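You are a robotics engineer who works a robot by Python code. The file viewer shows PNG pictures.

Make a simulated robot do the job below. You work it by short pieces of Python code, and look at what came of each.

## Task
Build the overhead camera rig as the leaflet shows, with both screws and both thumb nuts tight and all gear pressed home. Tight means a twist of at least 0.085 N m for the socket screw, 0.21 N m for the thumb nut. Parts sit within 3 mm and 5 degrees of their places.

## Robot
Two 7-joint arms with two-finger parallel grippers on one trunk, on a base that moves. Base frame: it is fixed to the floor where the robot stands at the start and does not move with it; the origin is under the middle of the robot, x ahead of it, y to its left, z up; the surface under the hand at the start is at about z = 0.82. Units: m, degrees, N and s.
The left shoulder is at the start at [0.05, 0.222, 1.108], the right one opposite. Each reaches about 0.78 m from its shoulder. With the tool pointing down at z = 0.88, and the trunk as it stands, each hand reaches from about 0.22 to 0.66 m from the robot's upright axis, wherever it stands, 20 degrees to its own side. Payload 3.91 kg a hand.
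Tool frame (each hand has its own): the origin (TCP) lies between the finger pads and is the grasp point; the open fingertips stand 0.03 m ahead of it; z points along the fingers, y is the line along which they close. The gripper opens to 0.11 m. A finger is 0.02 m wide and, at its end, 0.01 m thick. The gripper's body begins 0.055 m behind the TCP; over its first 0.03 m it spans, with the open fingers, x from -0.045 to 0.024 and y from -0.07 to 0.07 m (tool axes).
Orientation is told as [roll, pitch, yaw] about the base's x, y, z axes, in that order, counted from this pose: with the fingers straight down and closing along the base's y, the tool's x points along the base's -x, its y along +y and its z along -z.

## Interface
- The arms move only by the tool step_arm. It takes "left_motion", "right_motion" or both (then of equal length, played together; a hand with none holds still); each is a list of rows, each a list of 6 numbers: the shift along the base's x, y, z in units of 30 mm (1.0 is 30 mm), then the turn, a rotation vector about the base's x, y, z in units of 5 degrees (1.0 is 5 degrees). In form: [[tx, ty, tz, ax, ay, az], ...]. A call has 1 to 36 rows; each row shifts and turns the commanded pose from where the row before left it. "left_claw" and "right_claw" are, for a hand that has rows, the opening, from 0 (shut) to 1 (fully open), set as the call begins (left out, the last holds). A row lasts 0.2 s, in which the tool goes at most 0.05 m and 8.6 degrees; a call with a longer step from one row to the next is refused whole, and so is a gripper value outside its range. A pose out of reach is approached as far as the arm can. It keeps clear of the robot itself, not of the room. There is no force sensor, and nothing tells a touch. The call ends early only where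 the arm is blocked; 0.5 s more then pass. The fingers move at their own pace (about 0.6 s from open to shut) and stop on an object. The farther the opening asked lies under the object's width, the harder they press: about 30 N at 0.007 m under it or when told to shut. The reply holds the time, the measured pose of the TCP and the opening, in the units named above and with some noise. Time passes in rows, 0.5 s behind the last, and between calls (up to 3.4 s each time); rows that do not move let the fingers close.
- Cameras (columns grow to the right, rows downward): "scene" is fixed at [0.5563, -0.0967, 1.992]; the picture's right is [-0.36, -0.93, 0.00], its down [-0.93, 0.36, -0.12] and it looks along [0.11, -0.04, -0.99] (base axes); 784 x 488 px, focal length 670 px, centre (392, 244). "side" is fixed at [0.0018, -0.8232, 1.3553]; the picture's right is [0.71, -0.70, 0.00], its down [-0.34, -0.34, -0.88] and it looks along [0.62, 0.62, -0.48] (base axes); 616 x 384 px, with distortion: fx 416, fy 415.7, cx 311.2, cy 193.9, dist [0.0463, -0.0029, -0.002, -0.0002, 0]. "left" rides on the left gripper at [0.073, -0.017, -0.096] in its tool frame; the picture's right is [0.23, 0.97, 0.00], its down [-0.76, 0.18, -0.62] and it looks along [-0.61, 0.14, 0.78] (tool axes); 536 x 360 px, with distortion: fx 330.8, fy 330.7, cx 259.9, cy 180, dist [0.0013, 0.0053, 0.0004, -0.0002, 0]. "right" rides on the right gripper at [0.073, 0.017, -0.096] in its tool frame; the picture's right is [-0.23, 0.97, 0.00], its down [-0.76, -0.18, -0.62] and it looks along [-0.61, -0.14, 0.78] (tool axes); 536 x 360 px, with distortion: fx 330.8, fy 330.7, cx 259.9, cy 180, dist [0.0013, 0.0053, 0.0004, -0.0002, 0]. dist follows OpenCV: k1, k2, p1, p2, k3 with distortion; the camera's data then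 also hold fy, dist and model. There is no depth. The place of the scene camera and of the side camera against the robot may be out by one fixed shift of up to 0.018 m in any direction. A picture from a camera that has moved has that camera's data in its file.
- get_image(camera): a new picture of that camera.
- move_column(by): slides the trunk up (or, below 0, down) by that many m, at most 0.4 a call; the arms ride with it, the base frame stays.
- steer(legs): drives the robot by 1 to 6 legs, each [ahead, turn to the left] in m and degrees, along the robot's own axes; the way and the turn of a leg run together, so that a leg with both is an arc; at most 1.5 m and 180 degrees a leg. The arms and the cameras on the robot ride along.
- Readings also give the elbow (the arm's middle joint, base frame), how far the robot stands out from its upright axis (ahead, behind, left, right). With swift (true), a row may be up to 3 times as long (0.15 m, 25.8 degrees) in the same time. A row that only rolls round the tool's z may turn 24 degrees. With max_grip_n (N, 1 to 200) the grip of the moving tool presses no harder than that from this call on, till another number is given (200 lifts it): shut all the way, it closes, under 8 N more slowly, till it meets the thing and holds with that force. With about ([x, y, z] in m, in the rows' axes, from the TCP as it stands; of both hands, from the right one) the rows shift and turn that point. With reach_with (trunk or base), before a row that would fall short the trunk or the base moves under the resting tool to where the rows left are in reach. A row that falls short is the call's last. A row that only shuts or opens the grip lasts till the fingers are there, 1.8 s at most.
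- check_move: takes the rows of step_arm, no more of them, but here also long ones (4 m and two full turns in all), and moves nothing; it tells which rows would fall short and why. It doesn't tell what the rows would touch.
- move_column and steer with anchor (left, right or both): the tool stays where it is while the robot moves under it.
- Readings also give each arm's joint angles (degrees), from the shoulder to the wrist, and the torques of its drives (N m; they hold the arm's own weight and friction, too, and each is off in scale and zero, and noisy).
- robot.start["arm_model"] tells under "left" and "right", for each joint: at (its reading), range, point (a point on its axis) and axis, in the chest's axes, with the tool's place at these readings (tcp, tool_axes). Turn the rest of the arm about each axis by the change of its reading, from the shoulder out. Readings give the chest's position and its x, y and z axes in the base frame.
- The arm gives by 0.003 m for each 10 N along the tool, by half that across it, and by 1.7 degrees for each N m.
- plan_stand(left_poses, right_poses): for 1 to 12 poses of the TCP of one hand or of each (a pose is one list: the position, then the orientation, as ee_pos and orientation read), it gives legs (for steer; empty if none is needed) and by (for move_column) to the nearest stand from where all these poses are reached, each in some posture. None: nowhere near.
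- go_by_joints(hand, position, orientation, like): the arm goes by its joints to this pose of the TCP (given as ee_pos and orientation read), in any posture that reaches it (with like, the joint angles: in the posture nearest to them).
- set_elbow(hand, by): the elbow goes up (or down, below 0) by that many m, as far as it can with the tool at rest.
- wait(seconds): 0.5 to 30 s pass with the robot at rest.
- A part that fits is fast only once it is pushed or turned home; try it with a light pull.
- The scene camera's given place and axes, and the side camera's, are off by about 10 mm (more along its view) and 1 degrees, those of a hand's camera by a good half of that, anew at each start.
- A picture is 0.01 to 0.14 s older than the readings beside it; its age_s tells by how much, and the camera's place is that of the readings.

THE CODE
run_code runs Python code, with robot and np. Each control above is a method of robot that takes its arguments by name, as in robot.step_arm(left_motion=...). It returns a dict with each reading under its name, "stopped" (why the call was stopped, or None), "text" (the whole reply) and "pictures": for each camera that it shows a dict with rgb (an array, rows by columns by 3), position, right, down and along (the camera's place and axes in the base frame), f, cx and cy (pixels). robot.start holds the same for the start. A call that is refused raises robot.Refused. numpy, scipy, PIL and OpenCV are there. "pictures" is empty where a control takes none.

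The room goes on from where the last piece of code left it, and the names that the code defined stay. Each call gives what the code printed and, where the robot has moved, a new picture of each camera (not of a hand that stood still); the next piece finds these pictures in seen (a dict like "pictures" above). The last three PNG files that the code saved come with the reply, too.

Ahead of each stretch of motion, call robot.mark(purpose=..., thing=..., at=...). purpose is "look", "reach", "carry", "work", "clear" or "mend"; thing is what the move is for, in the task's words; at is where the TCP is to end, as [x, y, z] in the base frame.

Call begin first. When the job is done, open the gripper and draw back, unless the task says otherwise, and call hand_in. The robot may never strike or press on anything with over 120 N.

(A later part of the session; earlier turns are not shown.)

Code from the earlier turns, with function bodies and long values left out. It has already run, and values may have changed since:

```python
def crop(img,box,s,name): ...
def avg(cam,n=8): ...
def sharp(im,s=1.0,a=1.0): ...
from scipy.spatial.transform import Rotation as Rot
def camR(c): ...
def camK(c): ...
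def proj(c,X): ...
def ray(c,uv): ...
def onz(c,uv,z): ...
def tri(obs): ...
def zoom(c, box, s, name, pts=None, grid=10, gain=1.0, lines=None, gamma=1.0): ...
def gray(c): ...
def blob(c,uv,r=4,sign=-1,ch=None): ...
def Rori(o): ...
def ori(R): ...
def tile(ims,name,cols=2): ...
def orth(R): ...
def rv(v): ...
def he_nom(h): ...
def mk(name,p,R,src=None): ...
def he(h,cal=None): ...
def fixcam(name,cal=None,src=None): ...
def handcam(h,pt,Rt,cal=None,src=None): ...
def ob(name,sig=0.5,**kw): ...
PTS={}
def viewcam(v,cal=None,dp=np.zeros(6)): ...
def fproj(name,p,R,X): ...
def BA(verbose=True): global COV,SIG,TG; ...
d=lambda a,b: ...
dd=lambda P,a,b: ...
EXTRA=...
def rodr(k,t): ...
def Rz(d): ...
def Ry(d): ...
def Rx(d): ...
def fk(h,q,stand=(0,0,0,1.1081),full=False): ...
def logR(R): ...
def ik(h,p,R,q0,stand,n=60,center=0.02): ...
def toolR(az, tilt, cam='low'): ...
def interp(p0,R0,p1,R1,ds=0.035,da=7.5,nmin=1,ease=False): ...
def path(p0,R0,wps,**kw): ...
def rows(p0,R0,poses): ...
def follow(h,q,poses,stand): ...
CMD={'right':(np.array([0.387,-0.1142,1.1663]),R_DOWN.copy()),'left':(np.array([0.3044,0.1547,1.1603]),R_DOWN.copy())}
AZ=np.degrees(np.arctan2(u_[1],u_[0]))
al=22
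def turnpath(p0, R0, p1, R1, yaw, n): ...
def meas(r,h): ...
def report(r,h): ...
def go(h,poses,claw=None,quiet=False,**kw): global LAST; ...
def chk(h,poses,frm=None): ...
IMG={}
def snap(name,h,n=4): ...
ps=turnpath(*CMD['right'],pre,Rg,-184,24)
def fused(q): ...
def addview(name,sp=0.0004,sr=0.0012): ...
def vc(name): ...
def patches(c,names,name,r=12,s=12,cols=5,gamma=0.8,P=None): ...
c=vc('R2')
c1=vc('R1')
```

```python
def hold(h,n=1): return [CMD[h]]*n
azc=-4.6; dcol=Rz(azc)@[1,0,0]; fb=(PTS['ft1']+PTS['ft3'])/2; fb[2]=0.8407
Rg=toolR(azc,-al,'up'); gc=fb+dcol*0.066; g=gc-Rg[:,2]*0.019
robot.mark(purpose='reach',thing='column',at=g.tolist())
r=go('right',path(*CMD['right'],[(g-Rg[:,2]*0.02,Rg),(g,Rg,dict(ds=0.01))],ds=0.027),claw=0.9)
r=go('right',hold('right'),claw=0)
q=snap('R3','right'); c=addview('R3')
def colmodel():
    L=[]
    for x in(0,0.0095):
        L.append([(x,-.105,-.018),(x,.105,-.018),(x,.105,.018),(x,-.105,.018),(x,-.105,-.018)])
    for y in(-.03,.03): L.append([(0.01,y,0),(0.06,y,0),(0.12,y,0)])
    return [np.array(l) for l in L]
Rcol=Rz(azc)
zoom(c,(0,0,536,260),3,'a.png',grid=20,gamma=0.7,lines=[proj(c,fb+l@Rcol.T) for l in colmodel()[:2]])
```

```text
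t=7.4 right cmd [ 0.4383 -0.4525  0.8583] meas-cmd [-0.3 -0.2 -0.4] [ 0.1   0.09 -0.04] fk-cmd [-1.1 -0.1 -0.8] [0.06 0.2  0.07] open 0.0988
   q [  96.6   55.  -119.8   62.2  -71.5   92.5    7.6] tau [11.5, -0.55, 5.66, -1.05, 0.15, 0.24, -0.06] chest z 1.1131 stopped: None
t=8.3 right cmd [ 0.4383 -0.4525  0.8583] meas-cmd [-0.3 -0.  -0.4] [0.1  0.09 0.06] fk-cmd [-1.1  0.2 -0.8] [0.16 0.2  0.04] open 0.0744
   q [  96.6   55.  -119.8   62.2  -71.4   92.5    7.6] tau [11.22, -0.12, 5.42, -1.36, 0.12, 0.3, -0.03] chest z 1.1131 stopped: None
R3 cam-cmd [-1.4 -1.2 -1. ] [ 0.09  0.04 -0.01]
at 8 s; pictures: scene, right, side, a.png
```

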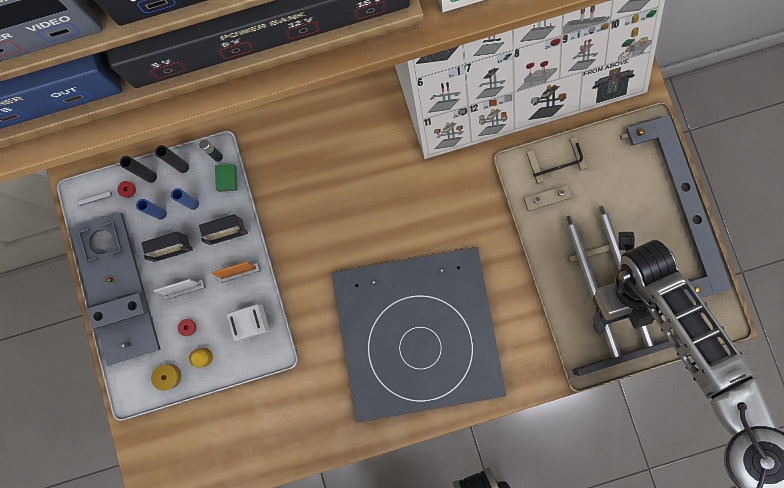

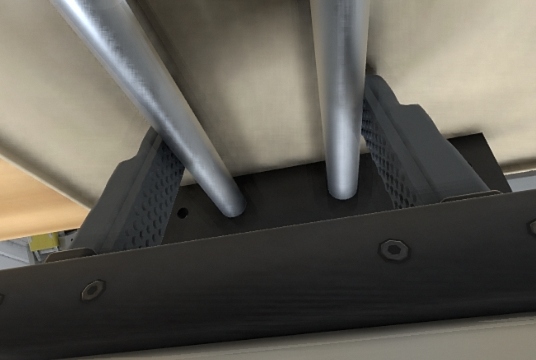

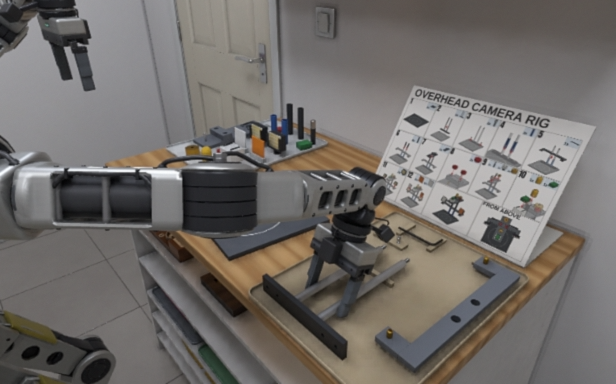

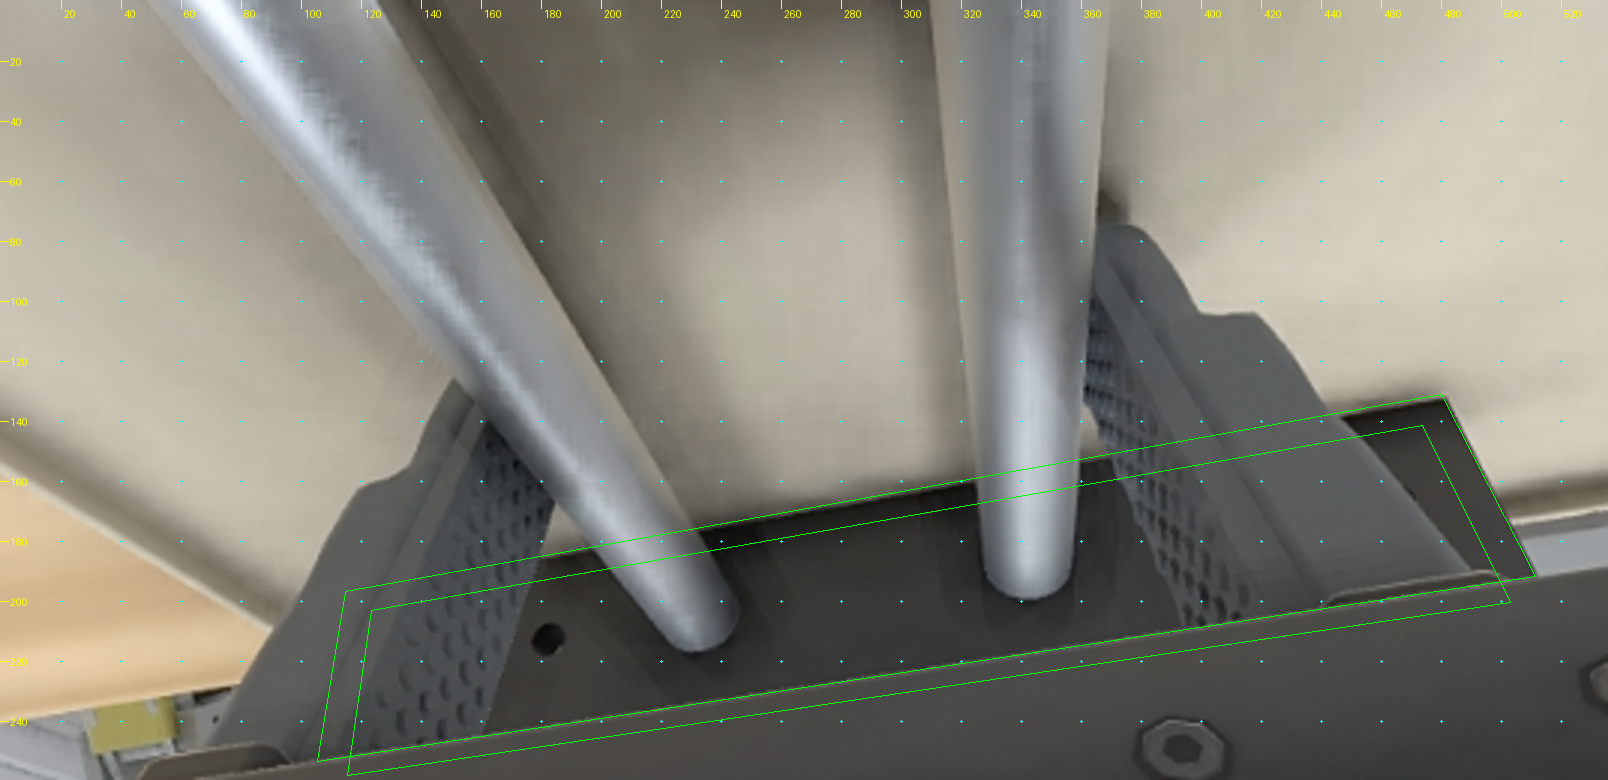

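```python
Rp=toolR(AZ,90-al,'up'); C=(PTS['hL']+PTS['hR'])/2
place=C+[0,0,0.066]-Rp[:,2]*0.019
robot.mark(purpose='carry',thing='column',at=place.tolist())
r=go('right',path(*CMD['right'],[(g+[0,0,0.012],Rg,dict(ds=0.006)),(g+[0.005,0.005,0.06],Rg)],ds=0.016))
q=snap('R4','right'); c=addview('R4')
a=IMG['R3']['fl'].mean(2); b=IMG['R4']['fl'].mean(2)
print(blob(IMG['R3'],(182,212.5),8),blob(IMG['R4'],(182,212.5),8))
```

```text
t=10.2 right cmd [ 0.4433 -0.4475  0.9183] meas-cmd [-1.   1.4 -0.9] [ 0.1   0.09 -0.04] fk-cmd [-0.2  1.  -0.6] [0.12 0.07 0.06] open 0.0744
   q [ 103.3   55.5 -117.8   63.7  -71.9  100.3    9.4] tau [12.25, -1.97, 6.42, -1.49, 0.28, 0.65, -0.1] chest z 1.1131 stopped: None
R4 cam-cmd [ 0.4 -0.6 -2. ] [0.14 0.06 0.02]
[182.091  212.5441] [182.0187 212.6427]
at 10 s; pictures: scene, right, side
```

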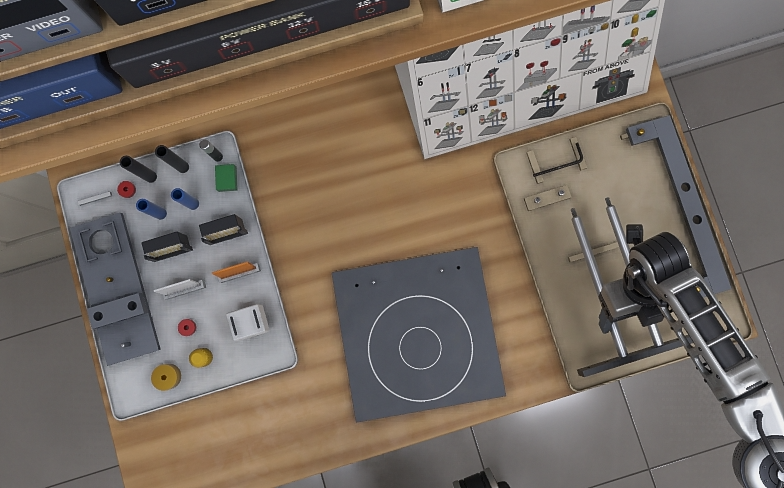

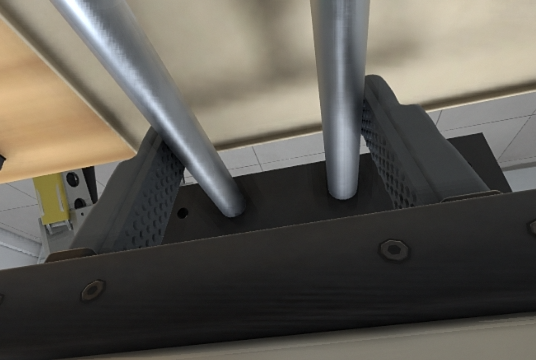

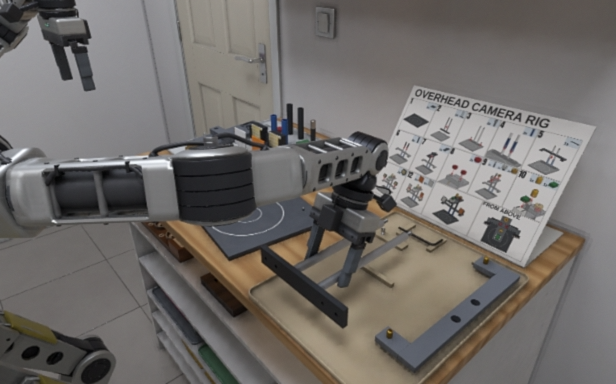

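```python
v_=PTS['hL']-PTS['hR']; v_[2]=0; v_/=np.linalg.norm(v_); u_=np.array([v_[1],-v_[0],0]); AZ=np.degrees(np.arctan2(u_[1],u_[0])); EZ=np.array([0,0,1.])
Rp=toolR(AZ,90-al,'up'); place=C+[0,0,0.066]-Rp[:,2]*0.019
hov=place-u_*0.06+EZ*0.022
cc=handcam('right',hov,Rp); print(proj(cc,[C+v_*s for s in(.09,.06,-.06,-.09)]))
def smooth(p0,R0,wps,ds=0.03,da=7.0):
    # spline through waypoints (position) with slerp pieces
    from scipy.interpolate import CubicSpline
    from scipy.spatial.transform import RotationSpline
    P=np.array([p0]+[w[0] for w in wps],float); Rs=[R0]+[w[1] for w in wps]
    L=[max(np.linalg.norm(P[i+1]-P[i])/ds,np.degrees(np.linalg.norm(logR(Rs[i+1]@Rs[i].T)))/da,0.3) for i in range(len(P)-1)]
    T=np.r_[0,np.cumsum(L)]
    from scipy.interpolate import PchipInterpolator
    from scipy.spatial.transform import Slerp
    cs=PchipInterpolator(T,P); sl=Slerp(T,Rot.from_matrix(Rs))
    n=int(np.ceil(T[-1]))
    while True:
        tt=np.linspace(0,T[-1],n+1); pp=cs(tt); RR=sl(np.clip(tt,0,T[-1])).as_matrix()
        if np.linalg.norm(np.diff(pp,axis=0),axis=1).max()<0.047: break
        n+=1
    return [(pp[i],RR[i]) for i in range(1,n+1)]
Rm_=rv(0.55*logR(Rp@Rg.T))@Rg
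ps=smooth(*CMD['right'],[(np.array([0.52,-0.31,0.985]),Rm_),(hov+EZ*0.03-v_*0.02,Rp),(hov,Rp)],ds=0.025,da=5.5)
print(len(ps),chk('right',ps))
r=go('right',ps)
q=snap('R5','right',6); c=addview('R5')
zoom(c,(0,0,536,260),3,'a.png',grid=20,gamma=0.7,pts=proj(c,[C+v_*s for s in(.09,.06,-.06,-.09)]+[PTS['FL'],PTS['FR']]))
```

```text
[[166.1321 162.2199]
 [203.6404 154.9285]
 [368.4963 122.8963]
 [413.9335 114.0662]]
18 True
t=14.2 right cmd [ 0.5599 -0.1229  0.9248] meas-cmd [ 1.1  0.1 -1.2] [ 0.17  0.07 -0.26] fk-cmd [0.9 1.2 1.1] [ 0.22 -0.01  0.03] open 0.0744
   q [  94.4   26.  -118.   106.4 -162.9   82.2  115.3] tau [14.32, 0.44, 7.75, -0.28, -1.19, 0.46, -0.11] chest z 1.1134 stopped: None
R5 cam-cmd [ 1.6  0.8 -1. ] [ 0.12  0.12 -0.04]
at 14 s; pictures: scene, right, side, a.png
```

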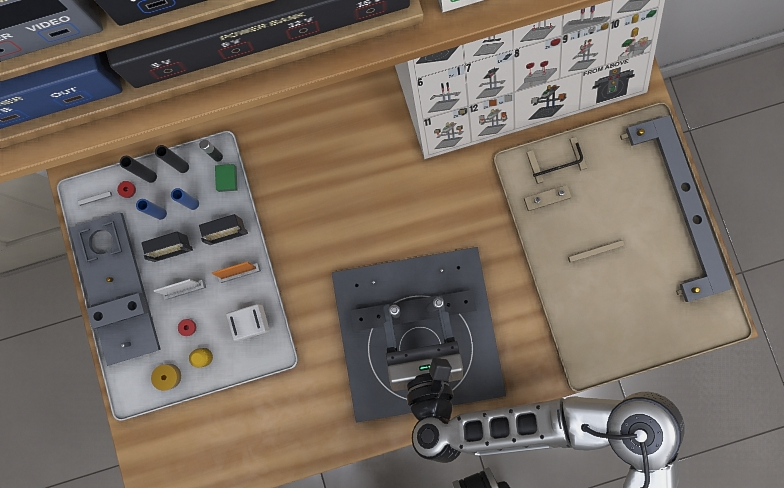

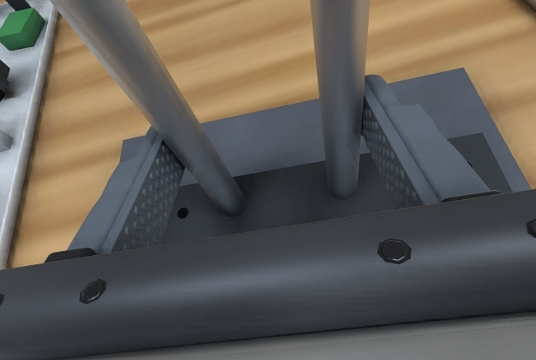

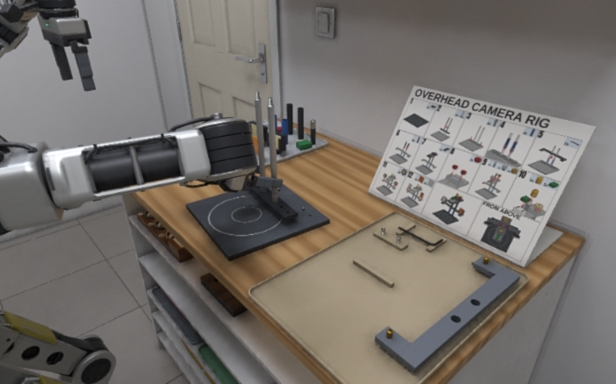

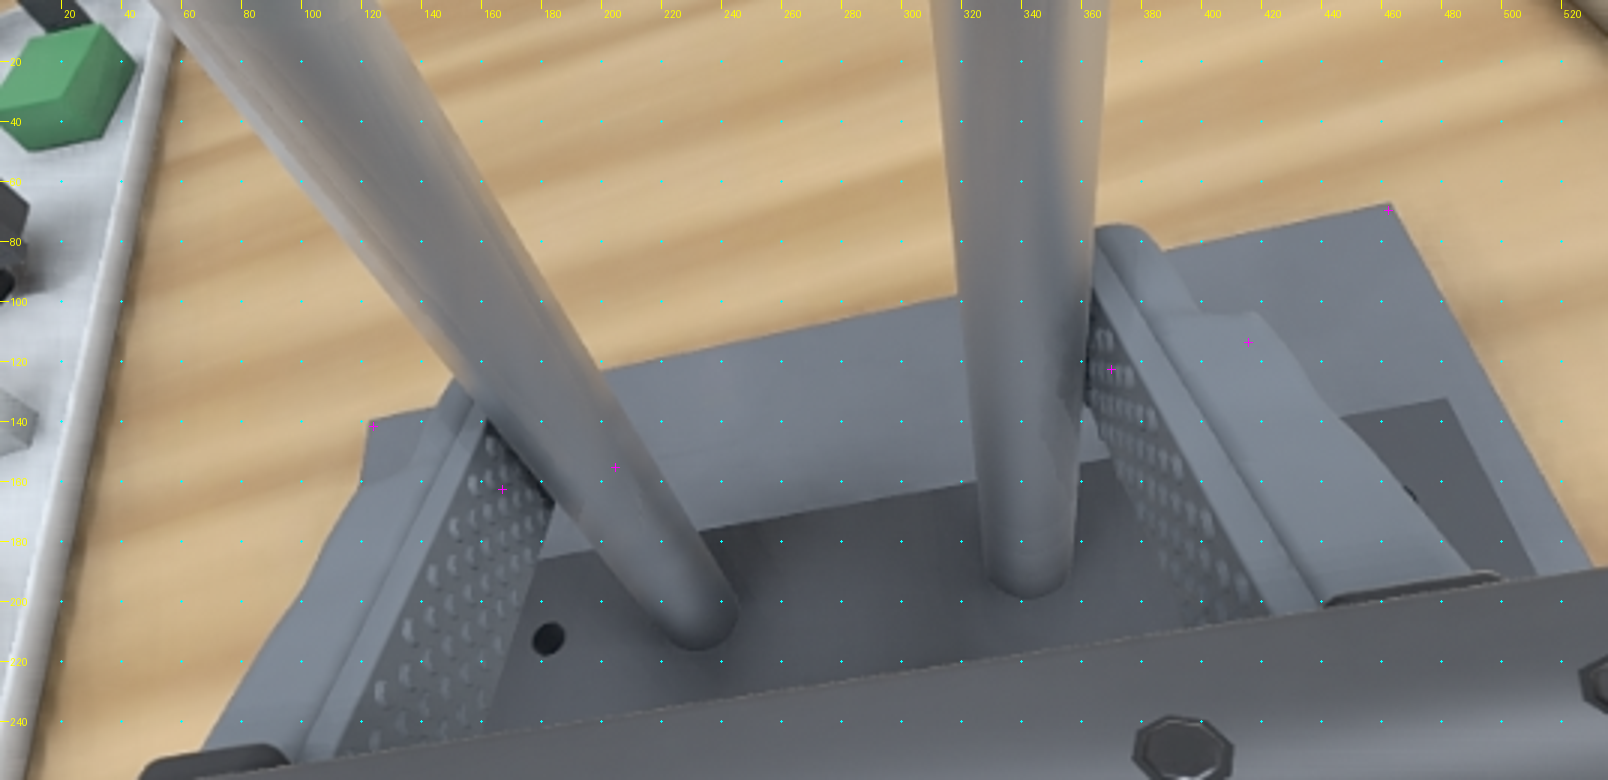

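```python
def fsnap(name,cam,n=6):
    q=avg(cam,n); IMG[name]=q; return fixcam(cam,src=q)
s=fsnap('S5','scene',8); dv=fsnap('D5','side',4); c=vc('R5')
zoom(s,(335,250,495,350),10,'a.png',gamma=0.7)
tile([zoom(c,(110,128,140,158),20,None,grid=5),zoom(c,(448,55,478,85),20,None,grid=5),zoom(c,(465,120,495,150),20,None,grid=5,gamma=0.7),zoom(dv,(235,85,335,240),4,None)],'b.png')
```

```text
at 14 s; pictures: a.png, b.png
```

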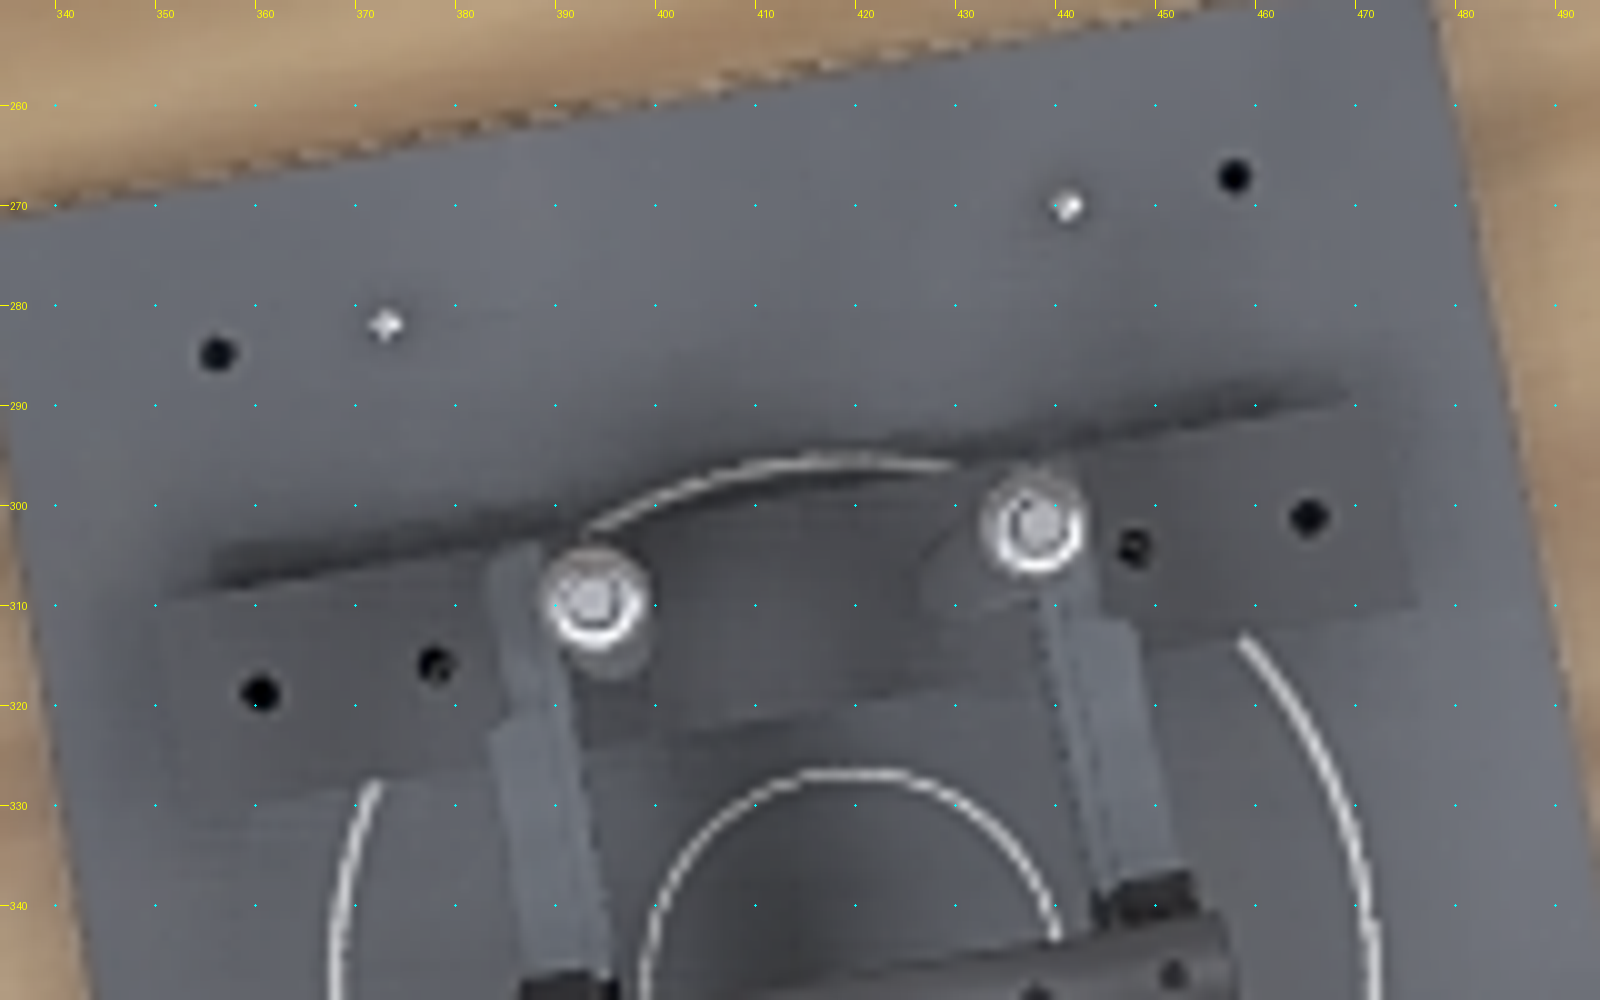

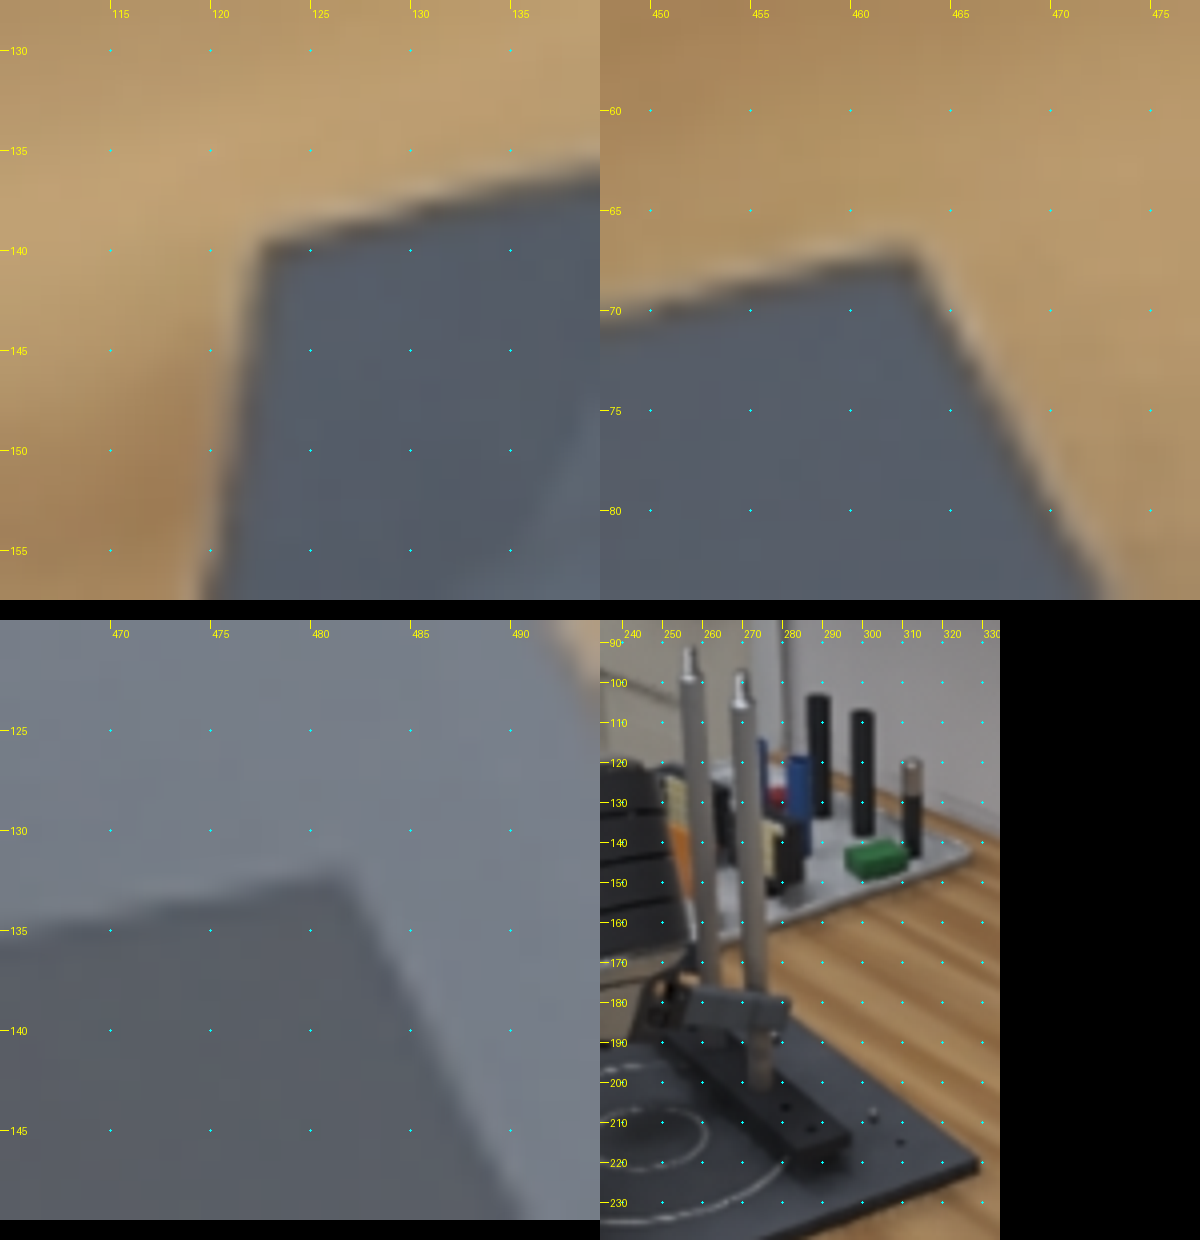

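```python
ob('FL',0.35,R5=(122.4,139.3)); ob('FR',0.35,R5=(463.5,66.7))
EXTRA.append(lambda P:[(dd(P,'hL','FL')-dd(P,'hR','FR'))/0.0002])
BA()
def rigframe():
    global C,u_,v_,AZ
    C=(PTS['hL']+PTS['hR'])/2; w=(PTS['hL']-PTS['hR'])+(PTS['FL']-PTS['FR']); w[2]=0; v_=w/np.linalg.norm(w); u_=np.array([v_[1],-v_[0],0]); AZ=np.degrees(np.arctan2(u_[1],u_[0]))
rigframe()
def rig(p): d=np.array(p)-C; return np.round(np.array([d@u_,d@v_,d[...,2]]).T*1000,2)
def W(a,b,z): return C+u_*a+v_*b+EZ*z
print(C,AZ,{n:rig(PTS[n]) for n in('FL','FR','NL','NR','hL','hR')})
s=fixcam('scene',src=IMG['S5']); dv=fixcam('side',src=IMG['D5']); c=vc('R5')
hp=[blob(s,p,3) for p in((356.3,285),(458,267))]; print('plate holes',hp,rig(onz(s,hp,C[2])))
fh=[blob(s,p,3) for p in((360.5,318.8),(378,316),(448,304.3),(465.3,301.2))]
for hgt in(0.030,0.032): print('foot holes',rig(onz(s,fh,C[2]+hgt)))
print(tri([(s,fh[3]),(dv,blob(dv,(287.3,211.7),2))]))
print('tips',[rig(tri([(s,a),(dv,b)])[0]) for a,b in(((393.7,309.4),(256.7,91.3)),((438.3,301.6),(269.7,97)))])
for hgt in(0.030,0.031,0.032): print('hand',rig(onz(c,[blob(c,(182,212.5),8),(481.9,131.9)],C[2]+hgt)))
```

```text
S rms 0.15 [] 
D rms 0.20 [('barFo', [-0.0, -1.1])] 
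R0 rms 0.54 [] (array([-0.2,  0.1,  0.2]), array([ 0.02,  0.01, -0.01]))
L0 rms 0.21 [] (array([ 0., -0.,  0.]), array([-0.  , -0.01,  0.01]))
R1 rms 0.08 [] (array([-0.1, -0.1,  0. ]), array([-0.  ,  0.02,  0.  ]))
R2 rms 0.07 [] (array([0.2, 0.1, 0.1]), array([-0.  , -0.01, -0.02]))
R5 rms 0.13 [] (array([ 0. , -0. , -0.4]), array([-0.  ,  0.02,  0.  ]))
scene [ 4.6 -2.8  7.9] [ 0.2  -0.78  0.76] +- [5.9 3.8 1.6] [0.28 0.2  0.1 ]
side [ 4.7 -1.8  8.3] [-0.03  0.91  0.41] +- [1.8 1.6 2.4] [0.13 0.12 0.13]
left [ 1.8 -4.7 -4.2] [-0.59 -0.22 -0.13] +- [0.6 0.5 0.8] [0.16 0.14 0.15]
right [-6.8 -1.9 -0.8] [-0.03 -0.6  -0.29] +- [0.4 0.3 0.6] [0.09 0.07 0.08]
tipgeom [0.0097 0.0007 0.0297]
[ 0.636  -0.1391  0.8312] -11.876626928343272 {'FL': array([ 29.64, 130.11,  -0.01]), 'FR': array([  29.66, -130.09,   -0.03]), 'NL': array([-230.31,  129.61,   -0.09]), 'NR': array([-230.05, -129.9 ,   -0.07]), 'hL': array([ 0.01, 90.02,  0.02]), 'hR': array([ -0.01, -90.02,  -0.02])}
plate holes [array([356.2838, 284.9697]), array([457.989 , 267.1713])] [[ -0.14  90.21   0.  ]
 [ -0.02 -90.03   0.  ]]
foot holes [[-59.96  90.65  30.  ]
 [-60.02  60.97  30.  ]
 [-61.17 -58.95  30.  ]
 [-61.22 -88.91  30.  ]]
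foot holes [[-60.    90.54  32.  ]
 [-60.05  60.91  32.  ]
 [-61.2  -58.81  32.  ]
 [-61.26 -88.72  32.  ]]
(array([ 0.5577, -0.2134,  0.8614]), [array([-0. ,  0.1]), array([ 0., -0.])])
tips [array([-60.2 ,  30.86, 282.26]), array([-60.26, -28.65, 283.76])]
hand [[ -60.52   60.99   30.  ]
 [ -43.54 -104.28   30.  ]]
hand [[ -61.02   60.52   31.  ]
 [ -44.15 -103.71   31.  ]]
hand [[ -61.53   60.06   32.  ]
 [ -44.76 -103.15   32.  ]]
at 14 s; pictures: none, as the robot has not moved
```

```python
def moved(h,dp=(0,0,0),dR=None,about=None,frm=None):
    p,R=CMD[h] if frm is None else frm
    dR=np.eye(3) if dR is None else dR; a=p if about is None else np.array(about)
    return a+dR@(p-a)+np.array(dp,float),dR@R
tgt=moved('right',u_*0.0606-v_*0.00085-EZ*0.010,Rz(0.41),about=W(-0.0606,0.0009,0.03))
r=go('right',path(*CMD['right'],[(tgt[0]-u_*0.008+EZ*0.003,tgt[1],dict(ds=0.018)),(tgt[0],tgt[1],dict(ds=0.005))]))
q=snap('R6','right',4); c=addview('R6'); s=fsnap('S6','scene',8)
def foot_scene(s,hgt):
    fh=[blob(s,p,3) for p in proj(s,[W(0,b,hgt) for b in(.09,.06,-.06,-.09)])]; X=rig(onz(s,fh,C[2]+hgt)); print('foot holes',X); return X
foot_scene(s,0.02)
zoom(s,(325,235,495,320),9,'a.png',gamma=0.7)
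zoom(c,(0,0,536,260),3,'b.png',grid=20,gamma=0.7,pts=proj(c,[C+v_*s for s in(.09,.06,-.06,-.09)]+[PTS['FL'],PTS['FR']]))
```

```text
t=15.5 right cmd [ 0.6191 -0.1363  0.9148] meas-cmd [ 1.2  0.6 -1.4] [ 0.02 -0.11  0.15] fk-cmd [ 0.3  1.1 -1.2] [-0.07 -0.22  0.09] open 0.0744
   q [  93.    24.3 -118.5   92.6 -163.2   70.5  112.5] tau [15.76, 0.52, 8.23, -1.25, -1.23, 0.49, -0.08] chest z 1.1108 stopped: None
R6 cam-cmd [ 0.6  1.4 -2.6] [-0.   -0.19  0.13]
foot holes [[ -0.73  90.15  20.  ]
 [  0.23  61.21  20.  ]
 [  0.04 -59.75  20.  ]
 [  0.04 -89.55  20.  ]]
at 16 s; pictures: scene, right, side, a.png, b.png
```

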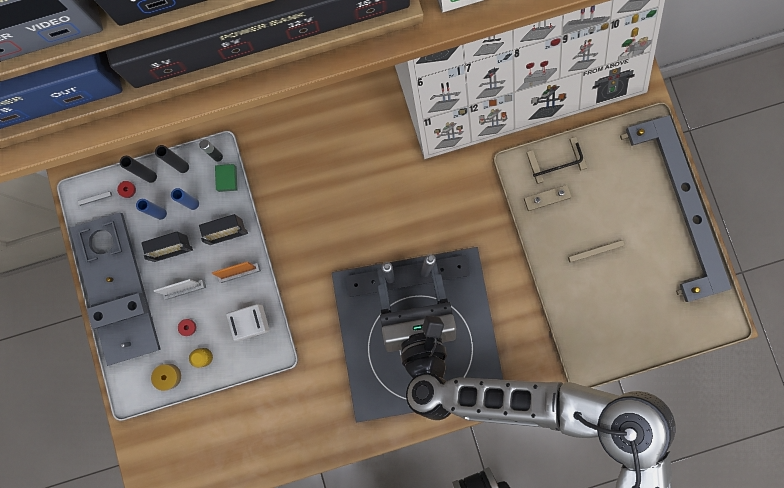

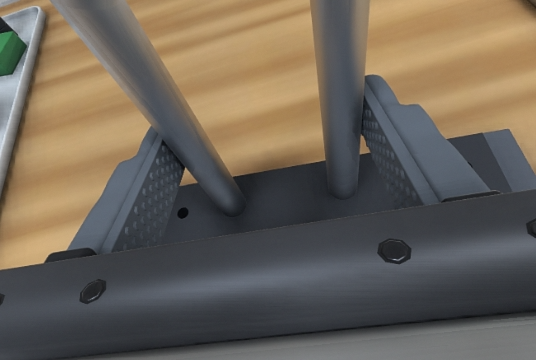

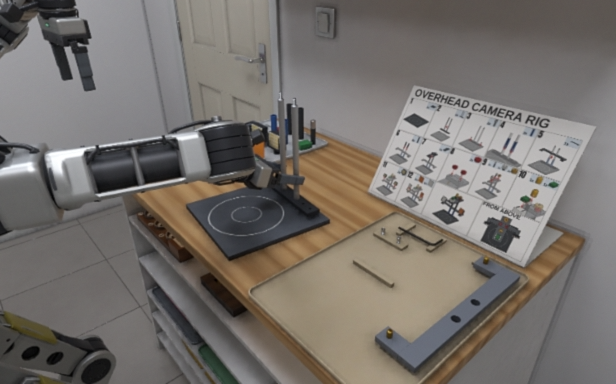

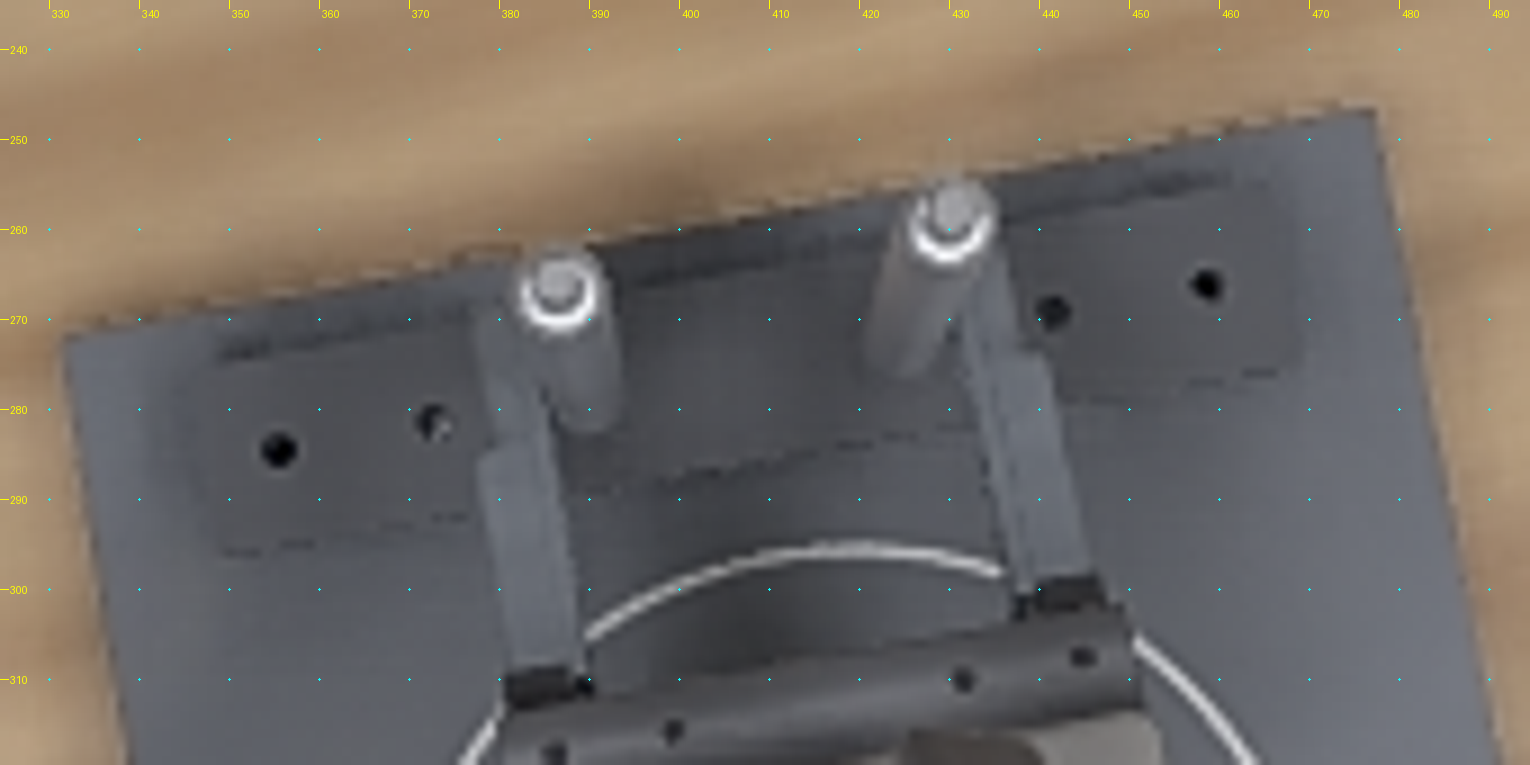

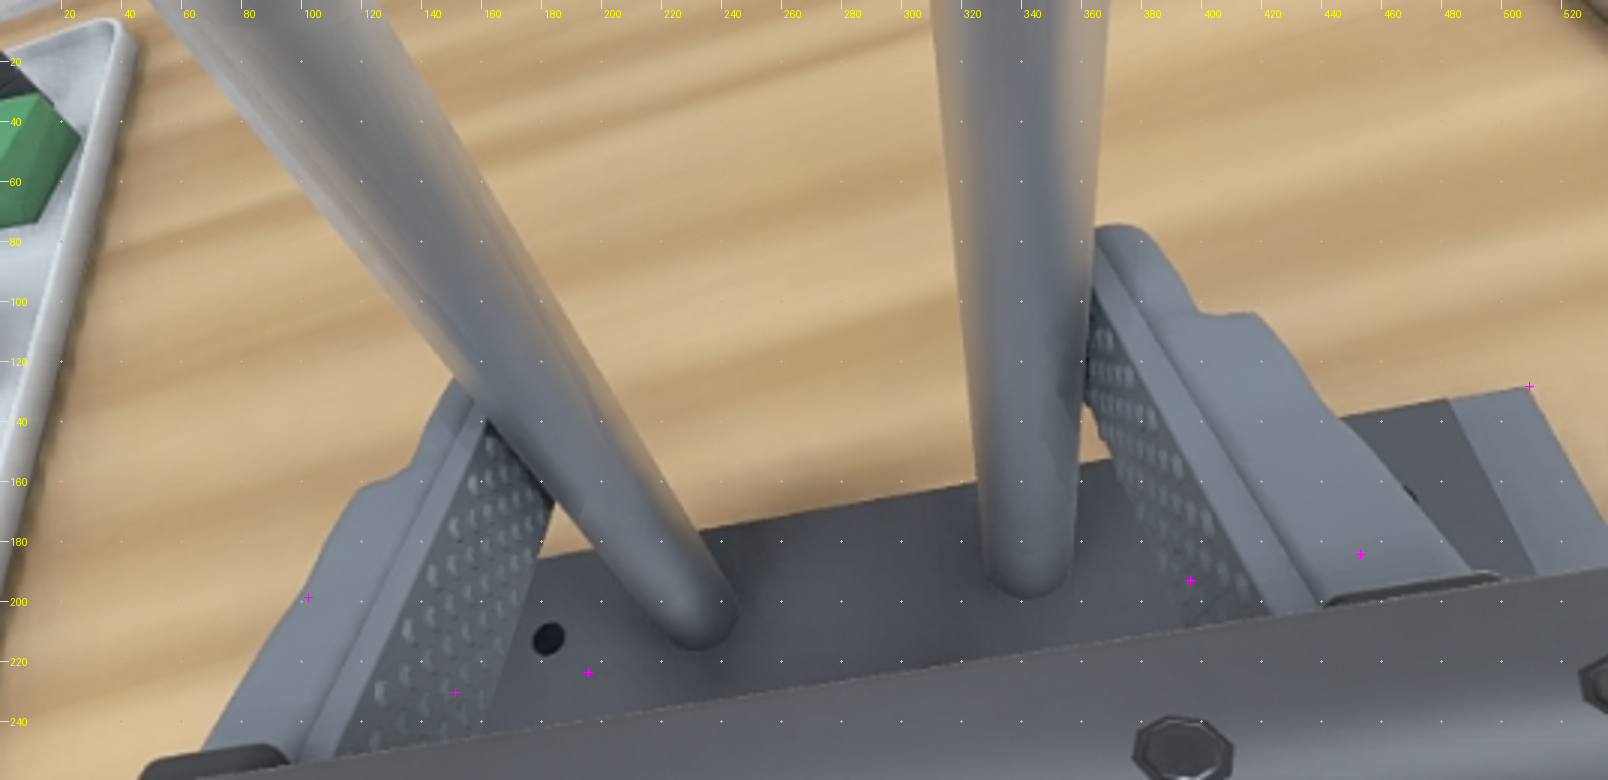

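```python
t1=moved('right',u_*0.00025-v_*0.00025-EZ*0.007)
r=go('right',path(*CMD['right'],[t1],ds=0.002))
t1=moved('right',-EZ*0.004)
r=go('right',path(*CMD['right'],[t1],ds=0.002))
q=snap('R7','right',4); c=addview('R7'); s=fsnap('S7','scene',6); dv=fsnap('D7','side',4)
foot_scene(s,0.0095)
tile([zoom(s,(335,245,485,305),10,None,gamma=0.7),zoom(dv,(240,165,340,230),10,None,gamma=0.6)],'a.png',1)
zoom(c,(400,90,536,200),8,'b.png',gamma=0.7,pts=proj(c,[PTS['FR'],W(0.018,-0.105,0.0095)]))
```

```text
t=16.6 right cmd [ 0.6193 -0.1366  0.9078] meas-cmd [-0.2  1.1 -0.9] [-0.   -0.2   0.05] fk-cmd [ 0.3  0.3 -1.5] [-0.05 -0.15  0.09] open 0.0744
   q [  92.1   24.2 -118.7   92.  -164.    70.2  113. ] tau [15.32, 0.26, 7.13, -1.5, -1.37, 0.57, 0.03] chest z 1.1108 stopped: None
t=17.5 right cmd [ 0.6193 -0.1366  0.9038] meas-cmd [-0.5  0.4  1.7] [ 0.18 -0.24  0.02] fk-cmd [-0.1  1.3  0.6] [ 0.17 -0.26  0.21] open 0.0744
   q [  92.1   23.7 -119.7   91.7 -164.3   69.9  114.3] tau [14.49, 1.39, 6.32, -0.32, -0.74, 0.39, -0.12] chest z 1.1134 stopped: None
R7 cam-cmd [ 0.4 -0.2  0.6] [ 0.11 -0.39  0.21]
foot holes [[ -0.99  89.76   9.5 ]
 [  1.28  57.92   9.5 ]
 [  0.58 -61.92   9.5 ]
 [ -0.15 -90.3    9.5 ]]
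at 18 s; pictures: scene, right, side, a.png, b.png
```

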